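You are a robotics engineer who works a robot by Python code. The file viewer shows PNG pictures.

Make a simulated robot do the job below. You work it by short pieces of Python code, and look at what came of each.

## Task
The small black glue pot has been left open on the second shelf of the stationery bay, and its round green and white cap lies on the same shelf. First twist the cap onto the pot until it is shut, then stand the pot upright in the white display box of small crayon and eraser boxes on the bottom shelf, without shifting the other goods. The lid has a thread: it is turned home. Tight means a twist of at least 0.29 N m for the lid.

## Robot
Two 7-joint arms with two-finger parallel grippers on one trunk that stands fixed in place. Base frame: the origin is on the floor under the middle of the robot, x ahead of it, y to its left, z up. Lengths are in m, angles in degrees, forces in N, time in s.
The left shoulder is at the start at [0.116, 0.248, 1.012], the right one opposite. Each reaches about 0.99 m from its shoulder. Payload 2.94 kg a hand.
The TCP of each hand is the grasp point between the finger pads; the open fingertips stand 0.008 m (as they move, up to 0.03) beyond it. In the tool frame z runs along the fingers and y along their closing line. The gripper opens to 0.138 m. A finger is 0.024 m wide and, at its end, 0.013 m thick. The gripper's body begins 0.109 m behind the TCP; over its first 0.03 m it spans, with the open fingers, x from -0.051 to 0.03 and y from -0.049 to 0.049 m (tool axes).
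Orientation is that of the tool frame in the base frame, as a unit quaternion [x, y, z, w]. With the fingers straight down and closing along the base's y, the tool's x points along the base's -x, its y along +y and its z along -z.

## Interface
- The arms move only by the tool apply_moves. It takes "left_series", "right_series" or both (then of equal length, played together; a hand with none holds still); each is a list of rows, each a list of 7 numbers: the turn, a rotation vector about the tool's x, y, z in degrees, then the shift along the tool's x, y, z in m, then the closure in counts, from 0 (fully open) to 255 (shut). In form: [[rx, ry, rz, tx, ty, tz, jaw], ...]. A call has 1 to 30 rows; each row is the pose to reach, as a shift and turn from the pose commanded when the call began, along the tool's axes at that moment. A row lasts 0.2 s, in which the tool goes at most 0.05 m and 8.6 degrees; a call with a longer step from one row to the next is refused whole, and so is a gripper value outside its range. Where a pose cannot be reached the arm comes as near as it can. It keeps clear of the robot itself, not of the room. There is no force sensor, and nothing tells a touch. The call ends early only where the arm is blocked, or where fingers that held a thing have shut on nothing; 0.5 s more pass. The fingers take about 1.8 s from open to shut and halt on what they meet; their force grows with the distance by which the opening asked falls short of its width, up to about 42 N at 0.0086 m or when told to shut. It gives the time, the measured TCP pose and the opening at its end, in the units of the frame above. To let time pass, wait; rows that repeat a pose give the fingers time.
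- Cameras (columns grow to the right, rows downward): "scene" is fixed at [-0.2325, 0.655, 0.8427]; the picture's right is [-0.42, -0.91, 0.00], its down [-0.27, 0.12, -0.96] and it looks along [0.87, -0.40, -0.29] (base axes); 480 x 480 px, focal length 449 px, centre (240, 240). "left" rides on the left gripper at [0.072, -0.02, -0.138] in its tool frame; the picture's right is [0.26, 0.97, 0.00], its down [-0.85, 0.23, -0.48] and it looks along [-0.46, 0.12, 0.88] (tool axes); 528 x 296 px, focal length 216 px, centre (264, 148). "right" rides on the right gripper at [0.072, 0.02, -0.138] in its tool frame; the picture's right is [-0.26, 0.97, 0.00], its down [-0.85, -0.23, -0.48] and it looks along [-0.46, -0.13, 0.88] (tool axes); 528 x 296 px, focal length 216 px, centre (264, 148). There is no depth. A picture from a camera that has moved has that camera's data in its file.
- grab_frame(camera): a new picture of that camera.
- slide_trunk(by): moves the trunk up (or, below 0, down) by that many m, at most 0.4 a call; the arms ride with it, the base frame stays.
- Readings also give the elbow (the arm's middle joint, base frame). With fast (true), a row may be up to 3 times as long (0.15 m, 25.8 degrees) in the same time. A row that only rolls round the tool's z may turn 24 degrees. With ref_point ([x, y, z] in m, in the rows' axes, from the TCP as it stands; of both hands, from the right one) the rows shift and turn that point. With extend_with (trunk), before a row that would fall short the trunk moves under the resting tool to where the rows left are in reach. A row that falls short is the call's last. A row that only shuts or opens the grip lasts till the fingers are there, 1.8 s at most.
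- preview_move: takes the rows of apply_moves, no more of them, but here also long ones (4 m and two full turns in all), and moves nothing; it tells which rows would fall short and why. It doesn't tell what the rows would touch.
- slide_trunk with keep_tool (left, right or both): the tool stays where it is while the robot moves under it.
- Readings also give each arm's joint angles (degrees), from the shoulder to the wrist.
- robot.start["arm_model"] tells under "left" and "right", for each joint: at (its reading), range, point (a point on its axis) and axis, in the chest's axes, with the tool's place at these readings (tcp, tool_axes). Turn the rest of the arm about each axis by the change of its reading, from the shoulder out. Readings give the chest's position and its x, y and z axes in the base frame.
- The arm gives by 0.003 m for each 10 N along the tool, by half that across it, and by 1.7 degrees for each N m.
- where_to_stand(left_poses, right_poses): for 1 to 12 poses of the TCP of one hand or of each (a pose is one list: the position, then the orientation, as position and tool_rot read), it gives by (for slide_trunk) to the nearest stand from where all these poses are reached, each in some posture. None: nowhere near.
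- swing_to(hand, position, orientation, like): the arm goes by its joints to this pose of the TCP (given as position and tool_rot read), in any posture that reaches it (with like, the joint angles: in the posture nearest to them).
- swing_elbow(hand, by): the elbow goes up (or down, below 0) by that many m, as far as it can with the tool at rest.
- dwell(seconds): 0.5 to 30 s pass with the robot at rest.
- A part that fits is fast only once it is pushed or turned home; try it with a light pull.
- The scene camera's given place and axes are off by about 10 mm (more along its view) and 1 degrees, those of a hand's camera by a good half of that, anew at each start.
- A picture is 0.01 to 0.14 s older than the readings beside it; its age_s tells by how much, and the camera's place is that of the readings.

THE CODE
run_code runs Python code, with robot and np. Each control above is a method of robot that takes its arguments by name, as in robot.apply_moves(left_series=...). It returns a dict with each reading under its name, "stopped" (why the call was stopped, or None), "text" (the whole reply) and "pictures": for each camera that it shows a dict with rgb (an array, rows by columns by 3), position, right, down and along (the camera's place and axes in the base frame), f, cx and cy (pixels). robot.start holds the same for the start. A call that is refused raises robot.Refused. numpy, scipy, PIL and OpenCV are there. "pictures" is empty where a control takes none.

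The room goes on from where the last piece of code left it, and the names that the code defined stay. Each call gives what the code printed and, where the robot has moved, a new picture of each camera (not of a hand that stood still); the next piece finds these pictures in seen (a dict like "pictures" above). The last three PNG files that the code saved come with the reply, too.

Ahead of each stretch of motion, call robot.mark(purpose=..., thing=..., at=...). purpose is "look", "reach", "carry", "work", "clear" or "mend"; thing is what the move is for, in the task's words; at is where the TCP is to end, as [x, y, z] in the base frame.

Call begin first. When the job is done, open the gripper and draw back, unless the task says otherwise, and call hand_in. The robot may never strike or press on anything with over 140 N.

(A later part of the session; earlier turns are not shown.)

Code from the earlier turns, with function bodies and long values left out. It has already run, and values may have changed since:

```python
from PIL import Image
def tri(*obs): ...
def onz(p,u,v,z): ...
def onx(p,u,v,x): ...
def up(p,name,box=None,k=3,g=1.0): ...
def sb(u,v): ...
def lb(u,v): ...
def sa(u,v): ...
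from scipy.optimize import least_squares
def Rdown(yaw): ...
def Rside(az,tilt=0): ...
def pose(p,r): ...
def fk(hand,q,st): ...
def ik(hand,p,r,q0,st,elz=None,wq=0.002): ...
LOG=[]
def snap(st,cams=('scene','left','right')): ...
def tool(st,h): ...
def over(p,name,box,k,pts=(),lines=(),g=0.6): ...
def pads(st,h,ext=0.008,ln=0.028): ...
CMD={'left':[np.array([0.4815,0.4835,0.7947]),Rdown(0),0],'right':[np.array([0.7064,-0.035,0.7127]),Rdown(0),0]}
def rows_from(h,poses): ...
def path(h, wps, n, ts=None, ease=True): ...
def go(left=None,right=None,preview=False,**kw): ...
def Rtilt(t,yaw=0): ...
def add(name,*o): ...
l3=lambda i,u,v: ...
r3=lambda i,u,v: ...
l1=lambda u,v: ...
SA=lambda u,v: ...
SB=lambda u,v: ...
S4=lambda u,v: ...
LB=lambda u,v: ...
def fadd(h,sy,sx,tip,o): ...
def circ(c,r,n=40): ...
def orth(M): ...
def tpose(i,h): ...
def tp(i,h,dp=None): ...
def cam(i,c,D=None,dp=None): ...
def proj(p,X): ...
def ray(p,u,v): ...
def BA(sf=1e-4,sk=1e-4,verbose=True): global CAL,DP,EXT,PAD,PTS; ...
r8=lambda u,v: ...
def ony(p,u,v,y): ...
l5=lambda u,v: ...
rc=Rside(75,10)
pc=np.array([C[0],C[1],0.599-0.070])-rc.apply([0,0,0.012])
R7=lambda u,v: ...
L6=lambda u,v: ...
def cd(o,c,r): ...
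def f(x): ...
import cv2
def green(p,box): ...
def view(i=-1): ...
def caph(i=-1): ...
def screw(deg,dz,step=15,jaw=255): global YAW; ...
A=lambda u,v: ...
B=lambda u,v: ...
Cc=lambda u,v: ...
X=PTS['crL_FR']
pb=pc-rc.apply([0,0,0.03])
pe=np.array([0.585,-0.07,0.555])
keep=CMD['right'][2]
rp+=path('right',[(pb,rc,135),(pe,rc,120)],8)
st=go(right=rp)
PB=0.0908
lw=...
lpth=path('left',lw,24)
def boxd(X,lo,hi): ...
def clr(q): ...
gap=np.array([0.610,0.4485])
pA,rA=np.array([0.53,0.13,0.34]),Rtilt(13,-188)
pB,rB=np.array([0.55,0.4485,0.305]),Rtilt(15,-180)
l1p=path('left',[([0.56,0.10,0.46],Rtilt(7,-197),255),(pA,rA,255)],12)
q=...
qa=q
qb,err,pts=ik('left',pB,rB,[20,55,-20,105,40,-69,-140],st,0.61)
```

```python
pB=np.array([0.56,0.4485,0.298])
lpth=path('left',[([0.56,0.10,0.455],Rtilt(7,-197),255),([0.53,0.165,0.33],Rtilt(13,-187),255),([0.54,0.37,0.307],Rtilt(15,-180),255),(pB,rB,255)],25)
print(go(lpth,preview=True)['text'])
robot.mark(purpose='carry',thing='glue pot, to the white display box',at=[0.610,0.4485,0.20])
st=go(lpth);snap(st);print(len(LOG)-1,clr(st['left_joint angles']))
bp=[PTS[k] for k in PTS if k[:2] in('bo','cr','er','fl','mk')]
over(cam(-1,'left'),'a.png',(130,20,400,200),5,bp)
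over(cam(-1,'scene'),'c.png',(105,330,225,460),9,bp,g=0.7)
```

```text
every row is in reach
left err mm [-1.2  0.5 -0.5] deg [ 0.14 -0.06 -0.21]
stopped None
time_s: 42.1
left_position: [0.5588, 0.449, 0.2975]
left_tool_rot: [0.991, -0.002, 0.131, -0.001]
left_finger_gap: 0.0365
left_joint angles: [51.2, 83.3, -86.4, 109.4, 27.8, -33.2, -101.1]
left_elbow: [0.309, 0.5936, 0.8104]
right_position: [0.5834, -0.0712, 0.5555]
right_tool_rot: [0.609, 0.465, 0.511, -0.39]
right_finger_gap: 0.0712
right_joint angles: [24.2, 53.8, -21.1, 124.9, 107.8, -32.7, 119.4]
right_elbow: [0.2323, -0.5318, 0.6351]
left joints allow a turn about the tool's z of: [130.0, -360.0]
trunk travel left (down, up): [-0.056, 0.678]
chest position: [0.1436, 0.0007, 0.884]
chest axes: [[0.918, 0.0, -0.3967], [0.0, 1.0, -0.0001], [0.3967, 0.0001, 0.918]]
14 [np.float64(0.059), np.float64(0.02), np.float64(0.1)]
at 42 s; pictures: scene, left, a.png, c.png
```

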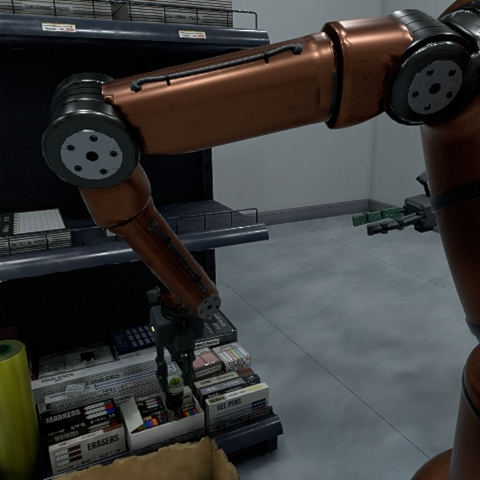

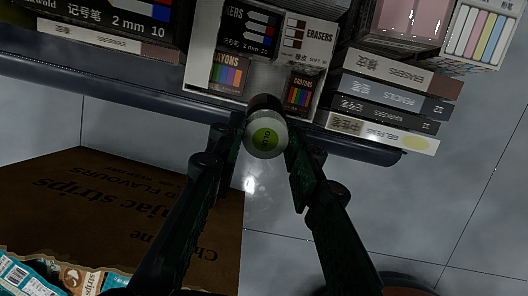

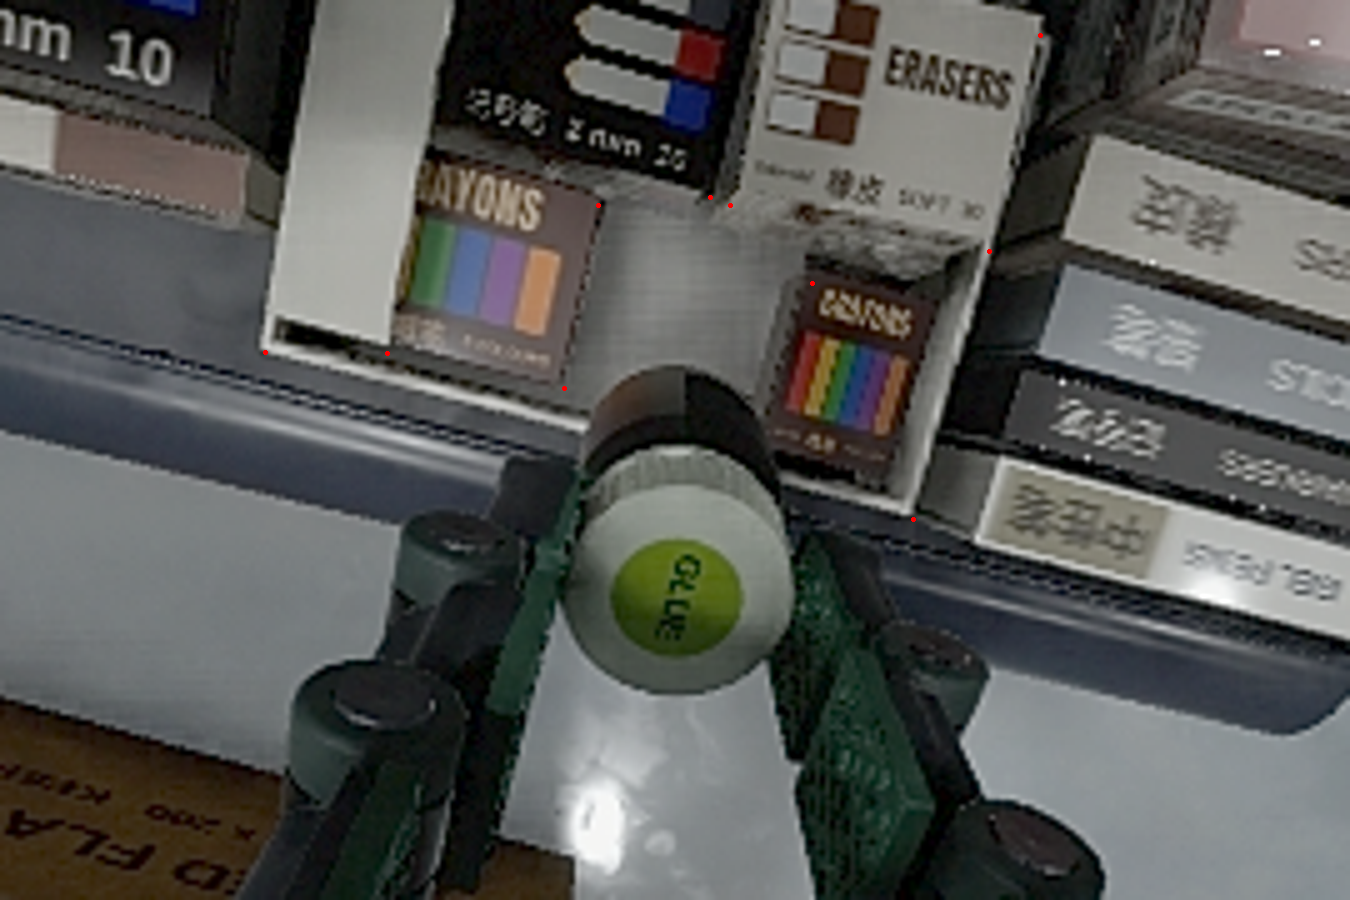

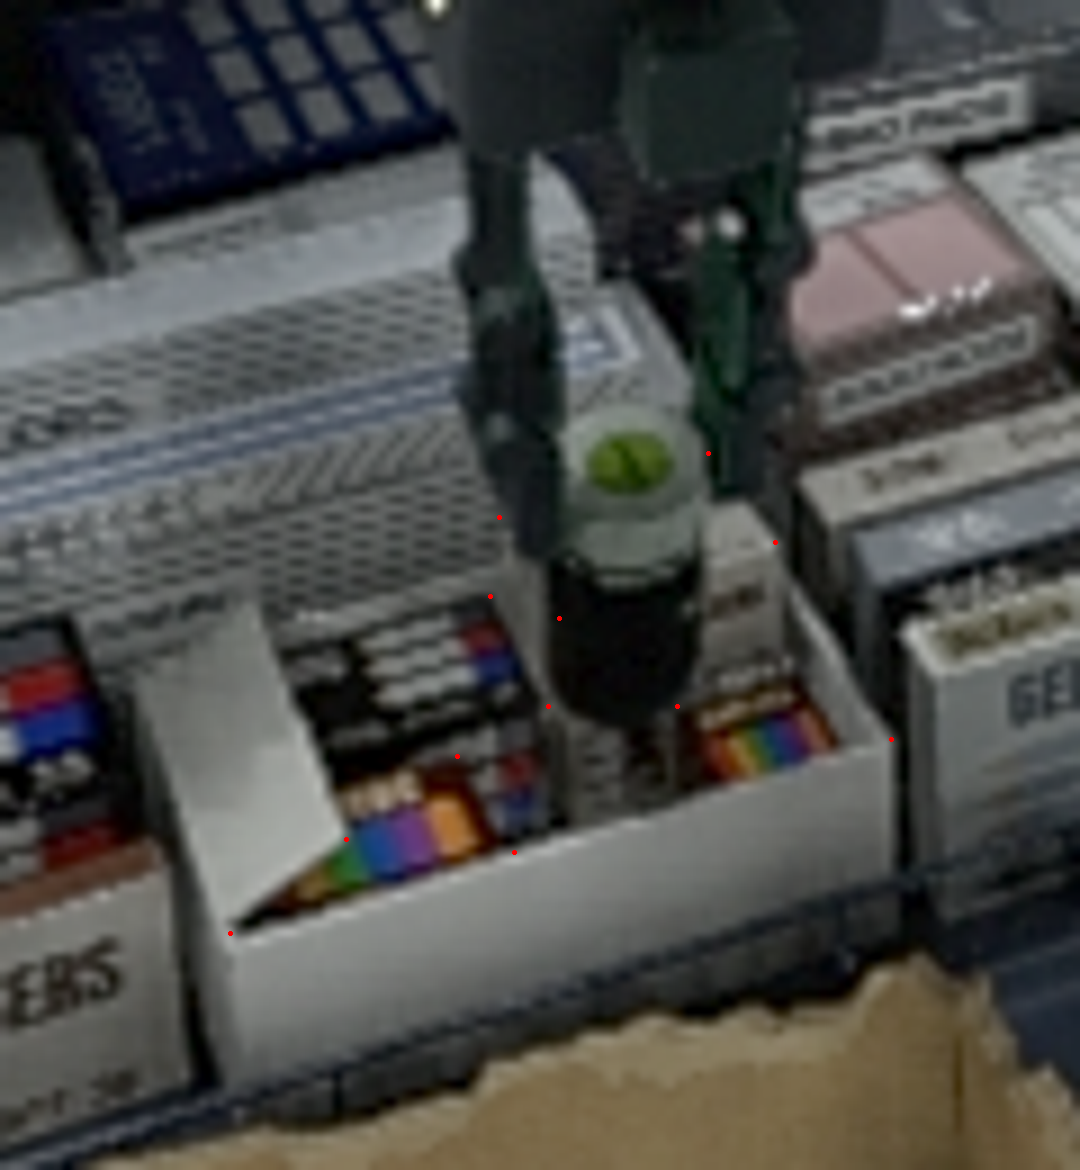

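```python
E=lambda u,v:(14,'left',130+u/5,20+v/5)
add('boxFL',E(262,345));add('boxFR',E(913,513));add('crL_BR',E(603,197));add('crL_FR',E(562,380));add('erFL',E(738,193));add('erFR',E(992,240));add('erBR',E(1042,18));add('crR_BL',E(805,277));add('flapF',E(388,343));add('mkFR',E(708,193))
BA(verbose=False)
for k in PTS:
    if k[:2] in('bo','cr','er','fl','mk'):print(k,PTS[k])
cs=cam(14,'scene');t,r=tp(14,'left');print('cap px pred',(proj(cs,t+r.apply([-0.0009,0,0.019]))-[105,330])*9,'seen 630,463')
ln=[]
for z in(0.10,0.11,0.12):
    ln+=[[[*PTS[a][:2],z],[*PTS[b][:2],z]] for a,b in(('crL_FR','crL_BR'),)]
ln+=[[PTS['crL_FR'],PTS['crL_BR']]]
over(cam(8,'left'),'a.png',(230,160,275,205),20,[],ln)
over(cam(2,'right'),'b.png',(245,175,285,215),22,[],ln)
ln=[[[*PTS[a][:2],z],[*PTS[b][:2],z]] for a,b in(('boxFL','boxFR'),) for z in(0.10,0.11)]+[[[*PTS['erFL'][:2],z],[*PTS['erFR'][:2],z]] for z in(0.145,)]
over(cam(0,'scene'),'c.png',(105,370,215,470),12,[],ln,g=0.55)
```

```text
scene [-0.0129  0.0011 -0.0121] [-0.1667  0.4336  0.7442] [-0.  0.]
left [-0.0008 -0.0003  0.0065] [ 0.4867 -0.0508  0.1178] [-0. -0.]
right [-0.0045 -0.0014  0.0038] [-0.1734 -0.0736  0.2707] [0. 0.]
pad 0.03358025490829804 0.0005666382443275668 0.011709361394540723 {0.07: np.float64(0.026620582198334995), 0.14: np.float64(0.00806550915732545)} cost 55.65078614334752
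rms 0.6788257822067613
  big ('post2', 2, 'right', 227.33333333333334, 118.33333333333333) [-2.0513 -1.6542]
  big ('post2', 5, 'right', 205.71428571428572, 147.42857142857144) [0.5791 3.8143]
  big ('left', -1, -1, 1, 1, 'left', 168.4, 138.0) [-1.4412 -2.0764]
  big ('left', -1, 1, 0, 1, 'left', 144.0, 122.6) [0.8175 2.0504]
  big ('left', 1, -1, 0, 1, 'left', 365.6, 207.0) [-1.7264  1.4917]
  big ('right', 1, 1, 0, 1, 'right', 391.6, 121.0) [-0.8798  3.0089]
boxFL [0.5798 0.5476 0.1688]
boxFR [0.5796 0.3805 0.1655]
crL_BR [0.6354 0.4775 0.1549]
crL_FR [0.5896 0.4768 0.1576]
crR_BL [0.6306 0.4218 0.1531]
erBL [0.687  0.4505 0.1847]
erBR [0.6921 0.3909 0.1837]
erFL [0.6393 0.4474 0.1846]
erFR [0.645  0.3874 0.1842]
flapF [0.5878 0.5172 0.1787]
mkBR [0.6905 0.4537 0.1587]
mkFR [0.643  0.452  0.1559]
cap px pred [630.664  459.9147] seen 630,463
at 42 s; pictures: a.png, b.png, c.png
```

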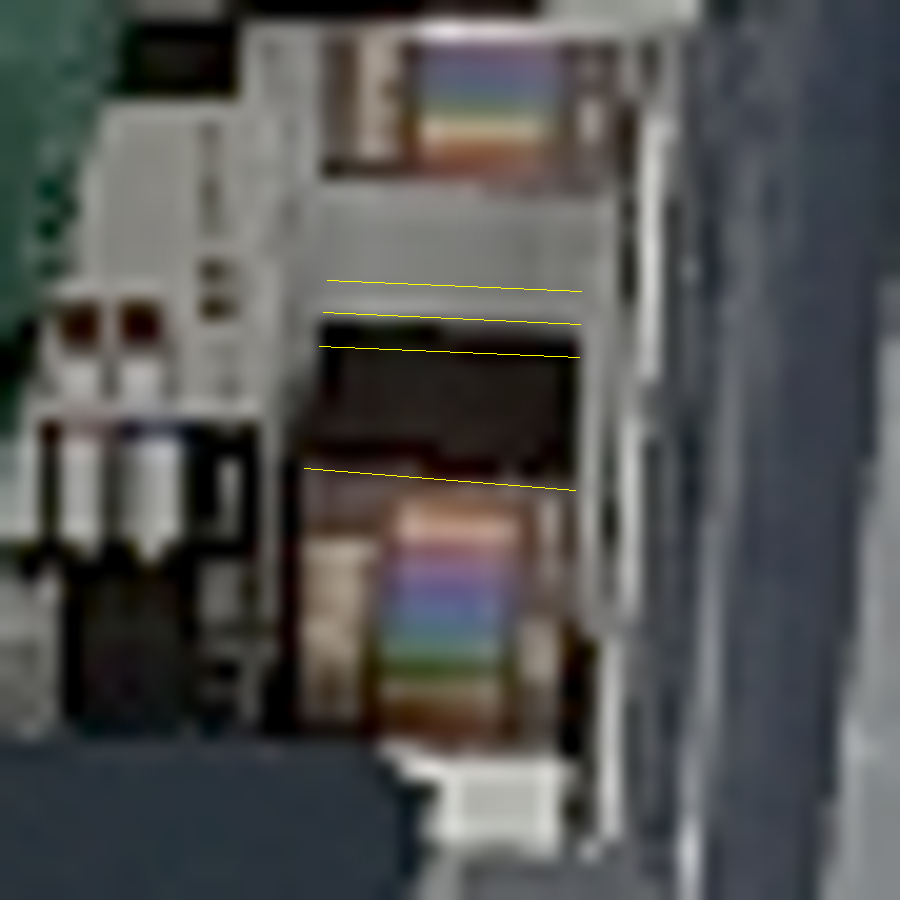

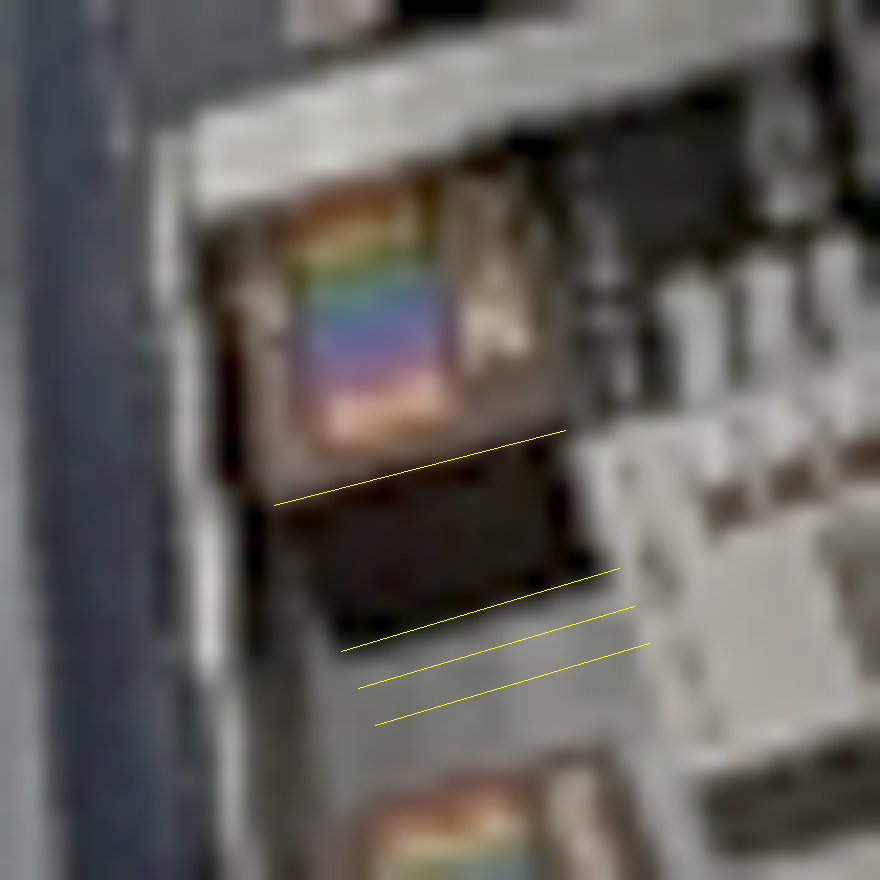

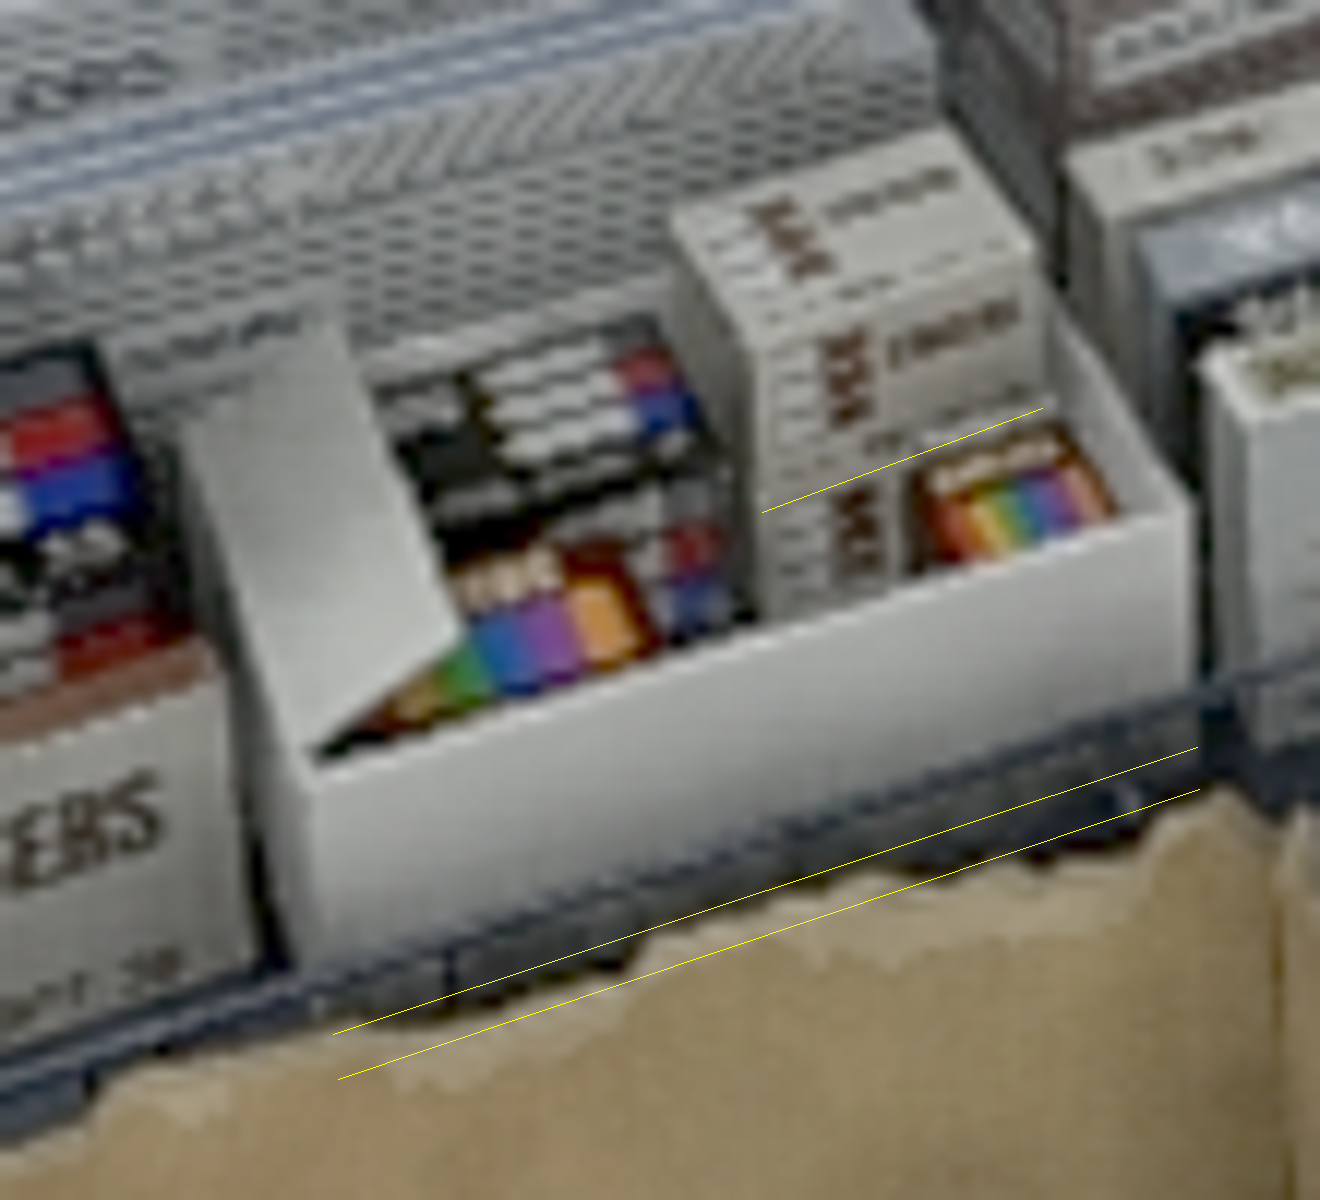

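```python
st=robot.swing_elbow(hand='left',by=-0.17);print(st['stopped'],st['text']);snap(st)
def bot(x,z,t,y=0.4493):
    r=Rtilt(t,-180);return (np.array([x,y,z])-r.apply([-0.0007,0,PB]),r,255)
lw=[bot(.6135,.192,14),bot(.614,.16,11),bot(.613,.14,6),bot(.6115,.124,0)]
lpth=path('left',lw,12,ts=[0,.3,.55,.77,1])
q=np.array(st['left_joint angles'])
for p,r,j in lpth:
    q,err,pts=ik('left',p,r,q,st);print(q.round(),p+r.apply([0,0,PB]),pts[3],clr(q)[0])
print(go(lpth,preview=True)['text'])
```

```text
None time_s: 44.2
left_position: [0.5573, 0.449, 0.2993]
left_tool_rot: [0.991, -0.001, 0.131, -0.001]
left_finger_gap: 0.0365
left_joint angles: [11.6, 55.6, -20.0, 109.2, 35.5, -62.5, -145.3]
left_elbow: [0.1654, 0.5499, 0.6488]
right_position: [0.5836, -0.0702, 0.5555]
right_tool_rot: [0.608, 0.466, 0.51, -0.391]
right_finger_gap: 0.0712
right_joint angles: [24.3, 53.8, -21.1, 124.9, 107.8, -32.7, 119.4]
right_elbow: [0.2323, -0.5318, 0.6351]
trunk travel left (down, up): [-0.056, 0.678]
chest position: [0.1435, 0.0007, 0.884]
chest axes: [[0.918, 0.0, -0.3966], [0.0, 1.0, -0.0001], [0.3966, 0.0001, 0.918]]
[  13.   55.  -20.  108.   36.  -63. -146.] [0.591  0.4487 0.2086] [0.1738 0.546  0.6446] 0.058
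[  15.   55.  -21.  106.   37.  -63. -146.] [0.6    0.449  0.2052] [0.183  0.543  0.6412] 0.048
[  17.   54.  -22.  104.   37.  -63. -147.] [0.6085 0.4492 0.1997] [0.1924 0.5393 0.6373] 0.038
[  18.   53.  -23.  102.   38.  -63. -148.] [0.6141 0.4493 0.1925] [0.1995 0.5353 0.6332] 0.032
[  20.   53.  -24.   99.   38.  -63. -149.] [0.6148 0.4493 0.1808] [0.2075 0.5304 0.6287] 0.028
[  21.   52.  -25.   96.   39.  -63. -150.] [0.6146 0.4493 0.1661] [0.2157 0.5242 0.6231] 0.028
[  23.   51.  -26.   93.   40.  -64. -151.] [0.6142 0.4493 0.1546] [0.2269 0.5185 0.6191] 0.026
[  26.   50.  -27.   90.   42.  -65. -152.] [0.6139 0.4493 0.1455] [0.2404 0.5127 0.6162] 0.024
[  28.   49.  -28.   87.   44.  -66. -154.] [0.6135 0.4493 0.1379] [0.2536 0.5067 0.614 ] 0.023
[  30.   48.  -29.   84.   45.  -68. -155.] [0.6129 0.4493 0.1318] [0.2663 0.5006 0.6122] 0.021
[  32.   48.  -30.   82.   46.  -69. -156.] [0.6125 0.4493 0.1272] [0.2771 0.4952 0.611 ] 0.021
[  34.   47.  -30.   80.   47.  -70. -157.] [0.6122 0.4493 0.124 ] [0.2853 0.4908 0.6103] 0.022
every row is in reach
at 44 s; pictures: scene
```

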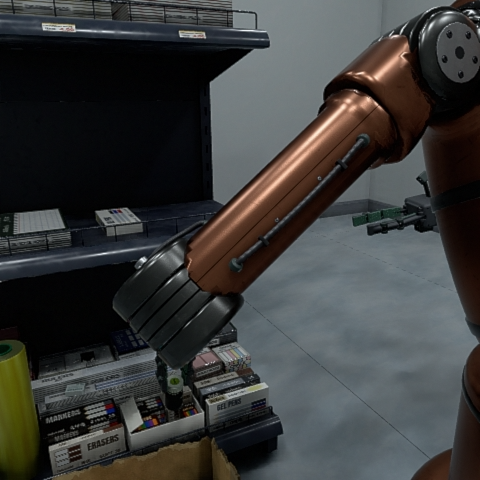

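```python
st=go(lpth);snap(st);print(clr(st['left_joint angles']))
bp=[PTS[k] for k in PTS if k[:2] in('bo','cr','er','fl','mk')]
over(cam(-1,'left'),'a.png',(100,0,430,220),4.5,bp)
over(cam(-1,'scene'),'c.png',(105,340,225,460),9,bp,g=0.7)
over(cam(-1,'right'),'b.png',(210,70,300,170),10,bp)
```

```text
left err mm [-0.3 -0.4 -0.1] deg [ 0.11 -0.   -0.  ]
stopped None
time_s: 47.2
left_position: [0.6119, 0.4489, 0.2147]
left_tool_rot: [1.0, 0.0, 0.0, -0.001]
left_finger_gap: 0.0365
left_joint angles: [33.8, 47.6, -31.1, 79.6, 47.9, -69.5, -156.8]
left_elbow: [0.2872, 0.494, 0.6105]
right_position: [0.5837, -0.0703, 0.5553]
right_tool_rot: [0.608, 0.466, 0.51, -0.391]
right_finger_gap: 0.0712
right_joint angles: [24.2, 53.8, -21.1, 124.8, 107.8, -32.7, 119.3]
right_elbow: [0.2354, -0.5333, 0.6371]
left joints allow a turn about the tool's z of: [20.0, -360.0]
trunk travel left (down, up): [-0.056, 0.678]
chest position: [0.1433, 0.0006, 0.8846]
chest axes: [[0.9183, 0.0, -0.3959], [0.0, 1.0, 0.0], [0.3959, 0.0, 0.9183]]
[np.float64(0.022), np.float64(-0.025), np.float64(0.142)]
at 47 s; pictures: scene, left, a.png, c.png, b.png
```

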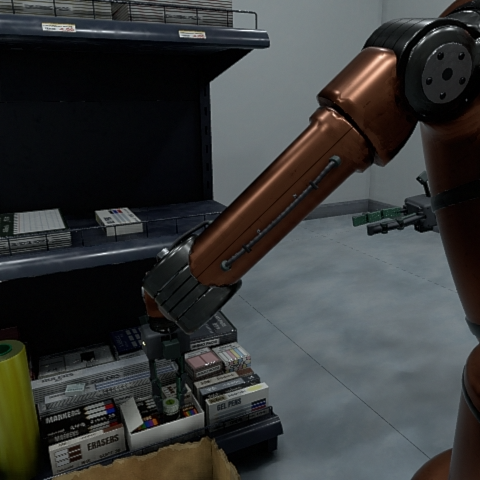

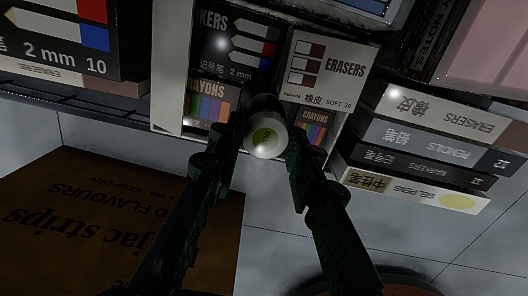

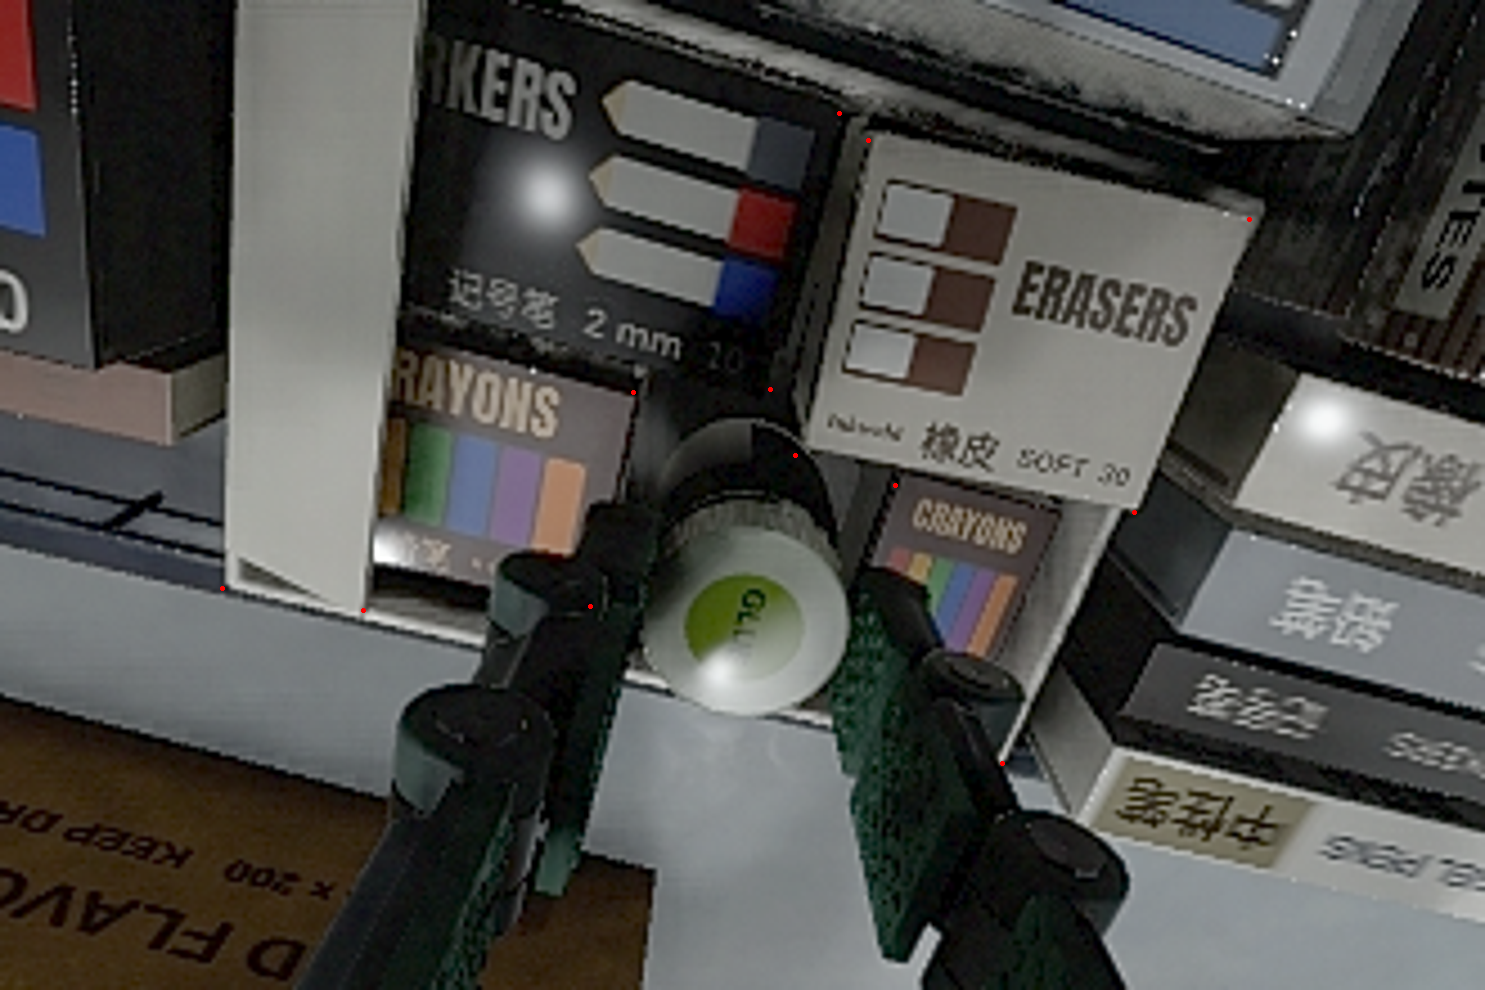

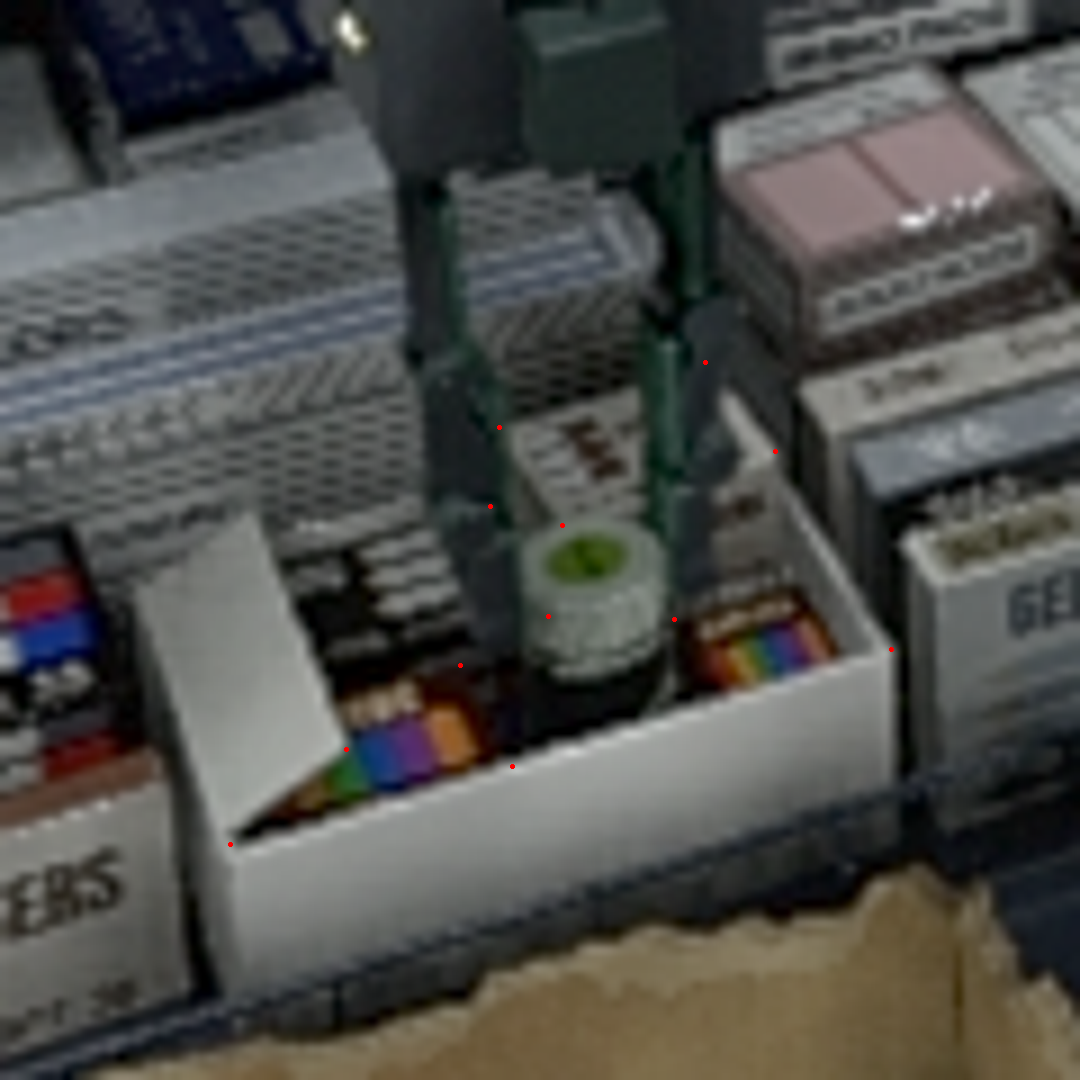

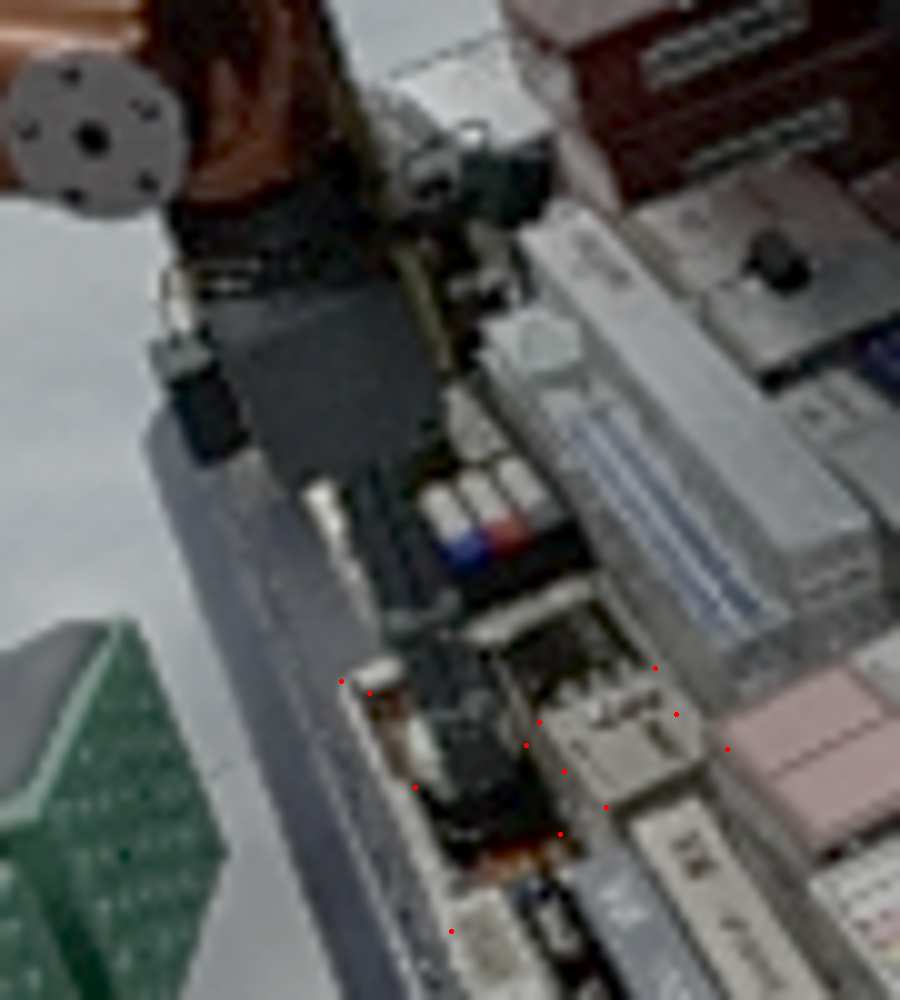

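```python
i0=len(LOG)-1
st=go(path('left',[bot(.612,.112,0)],4));snap(st)
def scl(i,j):
    # camera descent from the scale change of the eraser box top (z=0.184)
    a,b=[cv2.cvtColor(LOG[k][1]['left']['rgb'],cv2.COLOR_RGB2GRAY) for k in(i,j)]
    m=np.zeros_like(a);m[32:108,284:368]=255;m[70:125,186:235]=255;m[170:205,350:480]=255
    p=cv2.goodFeaturesToTrack(a,80,0.02,4,mask=m);p2,ok,_=cv2.calcOpticalFlowPyrLK(a,b,p,None,winSize=(13,13))
    c=cam(i,'left');X=[onz(c,*(u[0]+.5),0.156 if u[0][0]<240 else 0.183) for u in p]
    o=least_squares(lambda d:np.ravel([proj(dict(c,position=c['position']+d),x)-(u[0]+.5) for x,u in zip(X,p2)]),np.zeros(3),loss='soft_l1',f_scale=.3,x_scale=.001)
    return o.x*1000
print('moved mm',scl(i0,len(LOG)-1),tp(i0,'left')[0],tp(len(LOG)-1,'left')[0])
over(cam(-1,'left'),'a.png',(100,0,430,220),4.5)
```

```text
left err mm [-0.4 -2.4  1.2] deg [ 0.11  0.   -0.  ]
stopped None
time_s: 48.5
left_position: [0.6123, 0.4469, 0.204]
left_tool_rot: [1.0, 0.0, 0.0, -0.001]
left_finger_gap: 0.0365
left_joint angles: [34.5, 46.5, -31.8, 77.3, 47.5, -68.1, -157.5]
left_elbow: [0.2901, 0.4858, 0.6064]
right_position: [0.5837, -0.0703, 0.5554]
right_tool_rot: [0.608, 0.466, 0.51, -0.391]
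right_finger_gap: 0.0712
right_joint angles: [24.2, 53.8, -21.1, 124.8, 107.8, -32.7, 119.3]
right_elbow: [0.2354, -0.5333, 0.6371]
left joints allow a turn about the tool's z of: [20.0, -360.0]
trunk travel left (down, up): [-0.056, 0.678]
chest position: [0.1433, 0.0006, 0.8846]
chest axes: [[0.9183, 0.0, -0.3959], [0.0, 1.0, -0.0001], [0.3959, 0.0001, 0.9183]]
moved mm [  0.8231  -1.1224 -11.4877] [0.612  0.4487 0.2146] [0.6125 0.4471 0.2041]
at 48 s; pictures: scene, left, a.png
```

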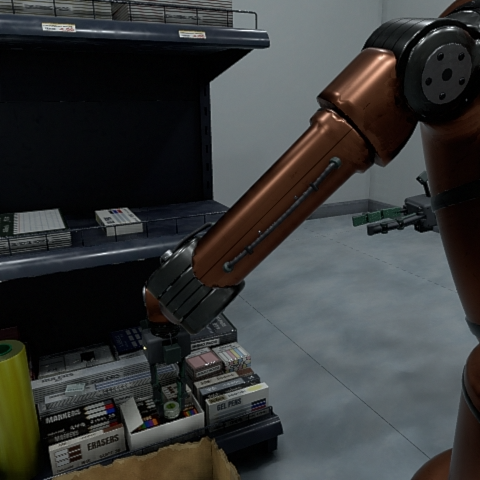

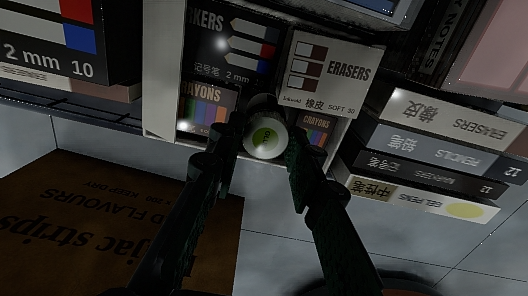

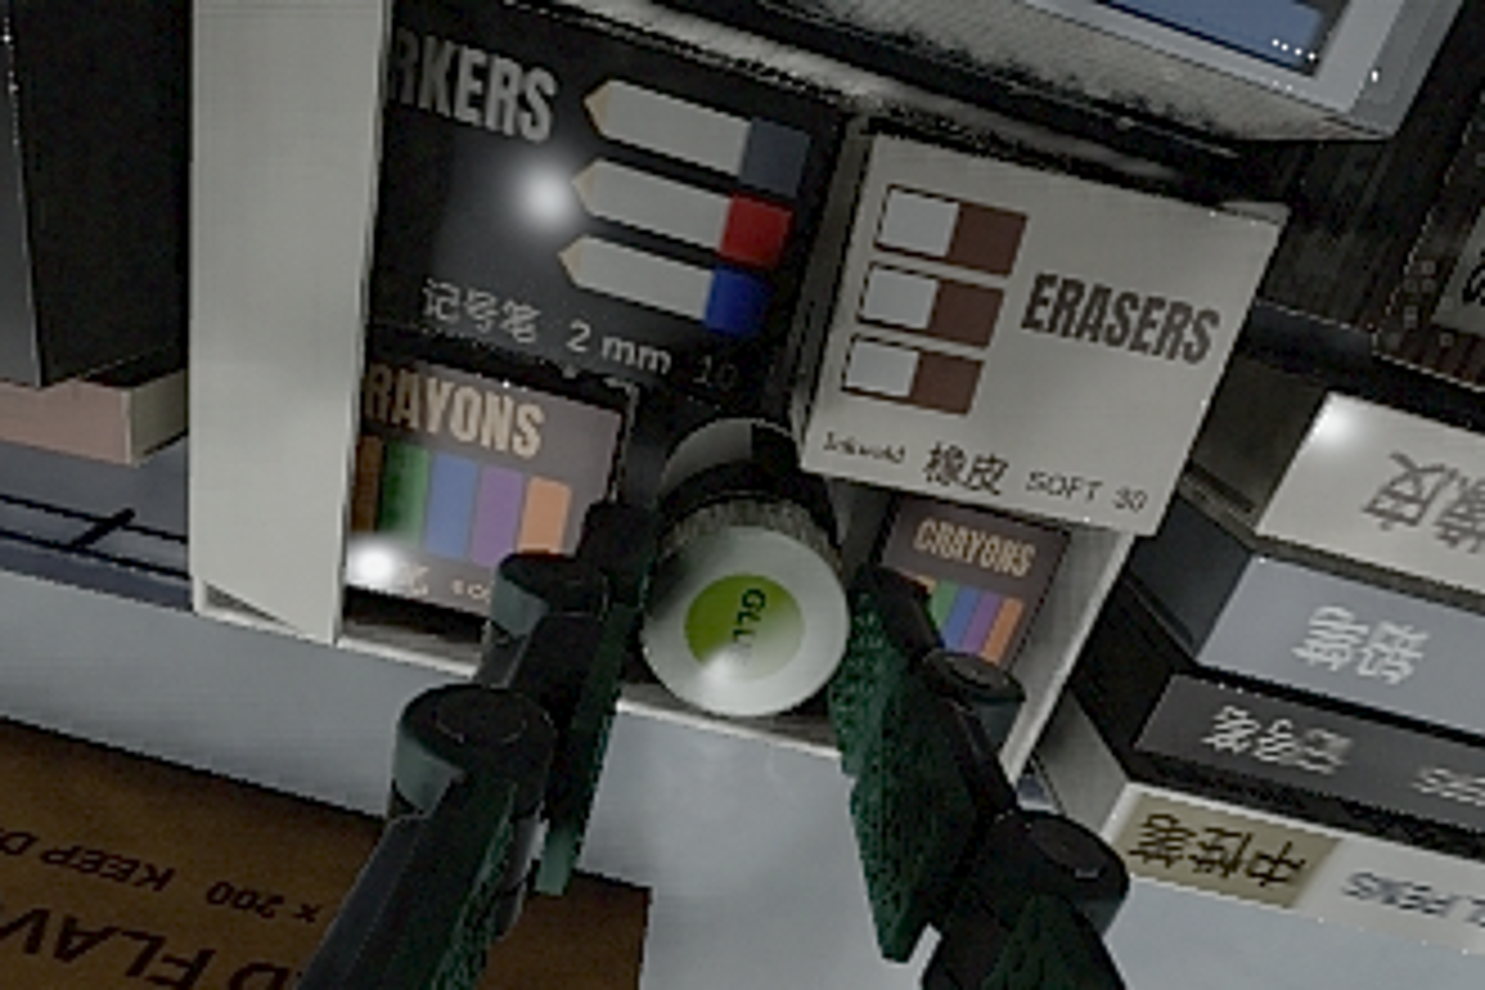

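```python
i1=len(LOG)-1
st=go(path('left',[bot(.612,.1095,0)],2));snap(st)
print('moved mm',scl(i1,len(LOG)-1),tp(i1,'left')[0],tp(len(LOG)-1,'left')[0])
```

```text
left err mm [ 1.1 -1.2  3.9] deg [-0.23  0.11 -0.  ]
stopped None
time_s: 49.1
left_position: [0.6138, 0.4481, 0.2042]
left_tool_rot: [1.0, 0.0, -0.001, 0.002]
left_finger_gap: 0.0365
left_joint angles: [34.8, 46.4, -31.9, 76.7, 48.0, -68.1, -157.9]
left_elbow: [0.2911, 0.4856, 0.6097]
right_position: [0.5835, -0.0704, 0.5555]
right_tool_rot: [0.609, 0.466, 0.511, -0.39]
right_finger_gap: 0.0712
right_joint angles: [24.2, 53.7, -21.1, 124.8, 107.8, -32.7, 119.2]
right_elbow: [0.2354, -0.5333, 0.6371]
left joints allow a turn about the tool's z of: [20.0, -360.0]
trunk travel left (down, up): [-0.056, 0.678]
chest position: [0.1429, 0.0004, 0.8847]
chest axes: [[0.9185, 0.0001, -0.3953], [0.0, 1.0, 0.0002], [0.3953, -0.0002, 0.9185]]
moved mm [ 0.7855  0.5378 -0.0239] [0.6125 0.4471 0.2041] [0.6136 0.4481 0.2037]
at 49 s; pictures: scene
```

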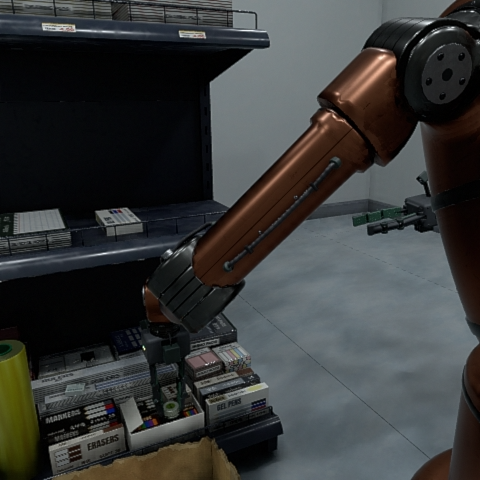

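```python
robot.mark(purpose='clear',thing='glue pot',at=[0.525,0.4485,0.315])
p0,r0,_=CMD['left']
lp=[(p0,r0,155)]
CMD['left'][2]=155
lp+=path('left',[([0.611,0.449,0.226],Rtilt(5,-180),155),([0.585,0.449,0.258],Rtilt(12,-180),140),([0.525,0.4485,0.315],Rtilt(15,-180),110)],11,ts=[0,.28,.56,1])
CMD['left'][2]=255
q=np.array(st['left_joint angles']);cc=[]
for p,r,j in lp:
    q,err,pts=ik('left',p,r,q,st);cc.append(clr(q))
print(np.min(cc,0));assert np.min(cc,0)[0]>0.015
st=go(lp);snap(st)
over(cam(-1,'left'),'a.png',(150,0,380,150),6,bp)
a=Image.fromarray(np.hstack([(255*(LOG[i][1]['scene']['rgb'][300:480,0:300]/255)**.7).astype(np.uint8) for i in(0,-1)]));a.resize((1800,540),Image.BICUBIC).save('b.png')
X=np.array([0.6125,0.448,0.185])
over(cam(-1,'scene'),'c.png',(105,360,225,460),10,bp,[circ(X,.018)],g=0.7)
```

```text
[ 0.022 -0.025  0.068]
left err mm [-0.6 -0.2  1.8] deg [-0.24 -0.17  0.08]
stopped None
time_s: 52.7
left_position: [0.5244, 0.4483, 0.3168]
left_tool_rot: [0.991, 0.001, 0.132, 0.002]
left_finger_gap: 0.0796
left_joint angles: [5.5, 58.2, -17.7, 115.6, 34.8, -62.2, -142.7]
left_elbow: [0.1359, 0.5613, 0.6705]
right_position: [0.5837, -0.0703, 0.5551]
right_tool_rot: [0.609, 0.465, 0.511, -0.39]
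right_finger_gap: 0.0712
right_joint angles: [24.2, 53.8, -21.1, 124.8, 107.8, -32.7, 119.3]
right_elbow: [0.234, -0.535, 0.6357]
left joints allow a turn about the tool's z of: [120.0, -360.0]
trunk travel left (down, up): [-0.056, 0.678]
chest position: [0.1434, 0.0007, 0.8843]
chest axes: [[0.9182, 0.0, -0.3962], [0.0, 1.0, -0.0001], [0.3962, 0.0001, 0.9182]]
at 53 s; pictures: scene, left, a.png, b.png, c.png
```

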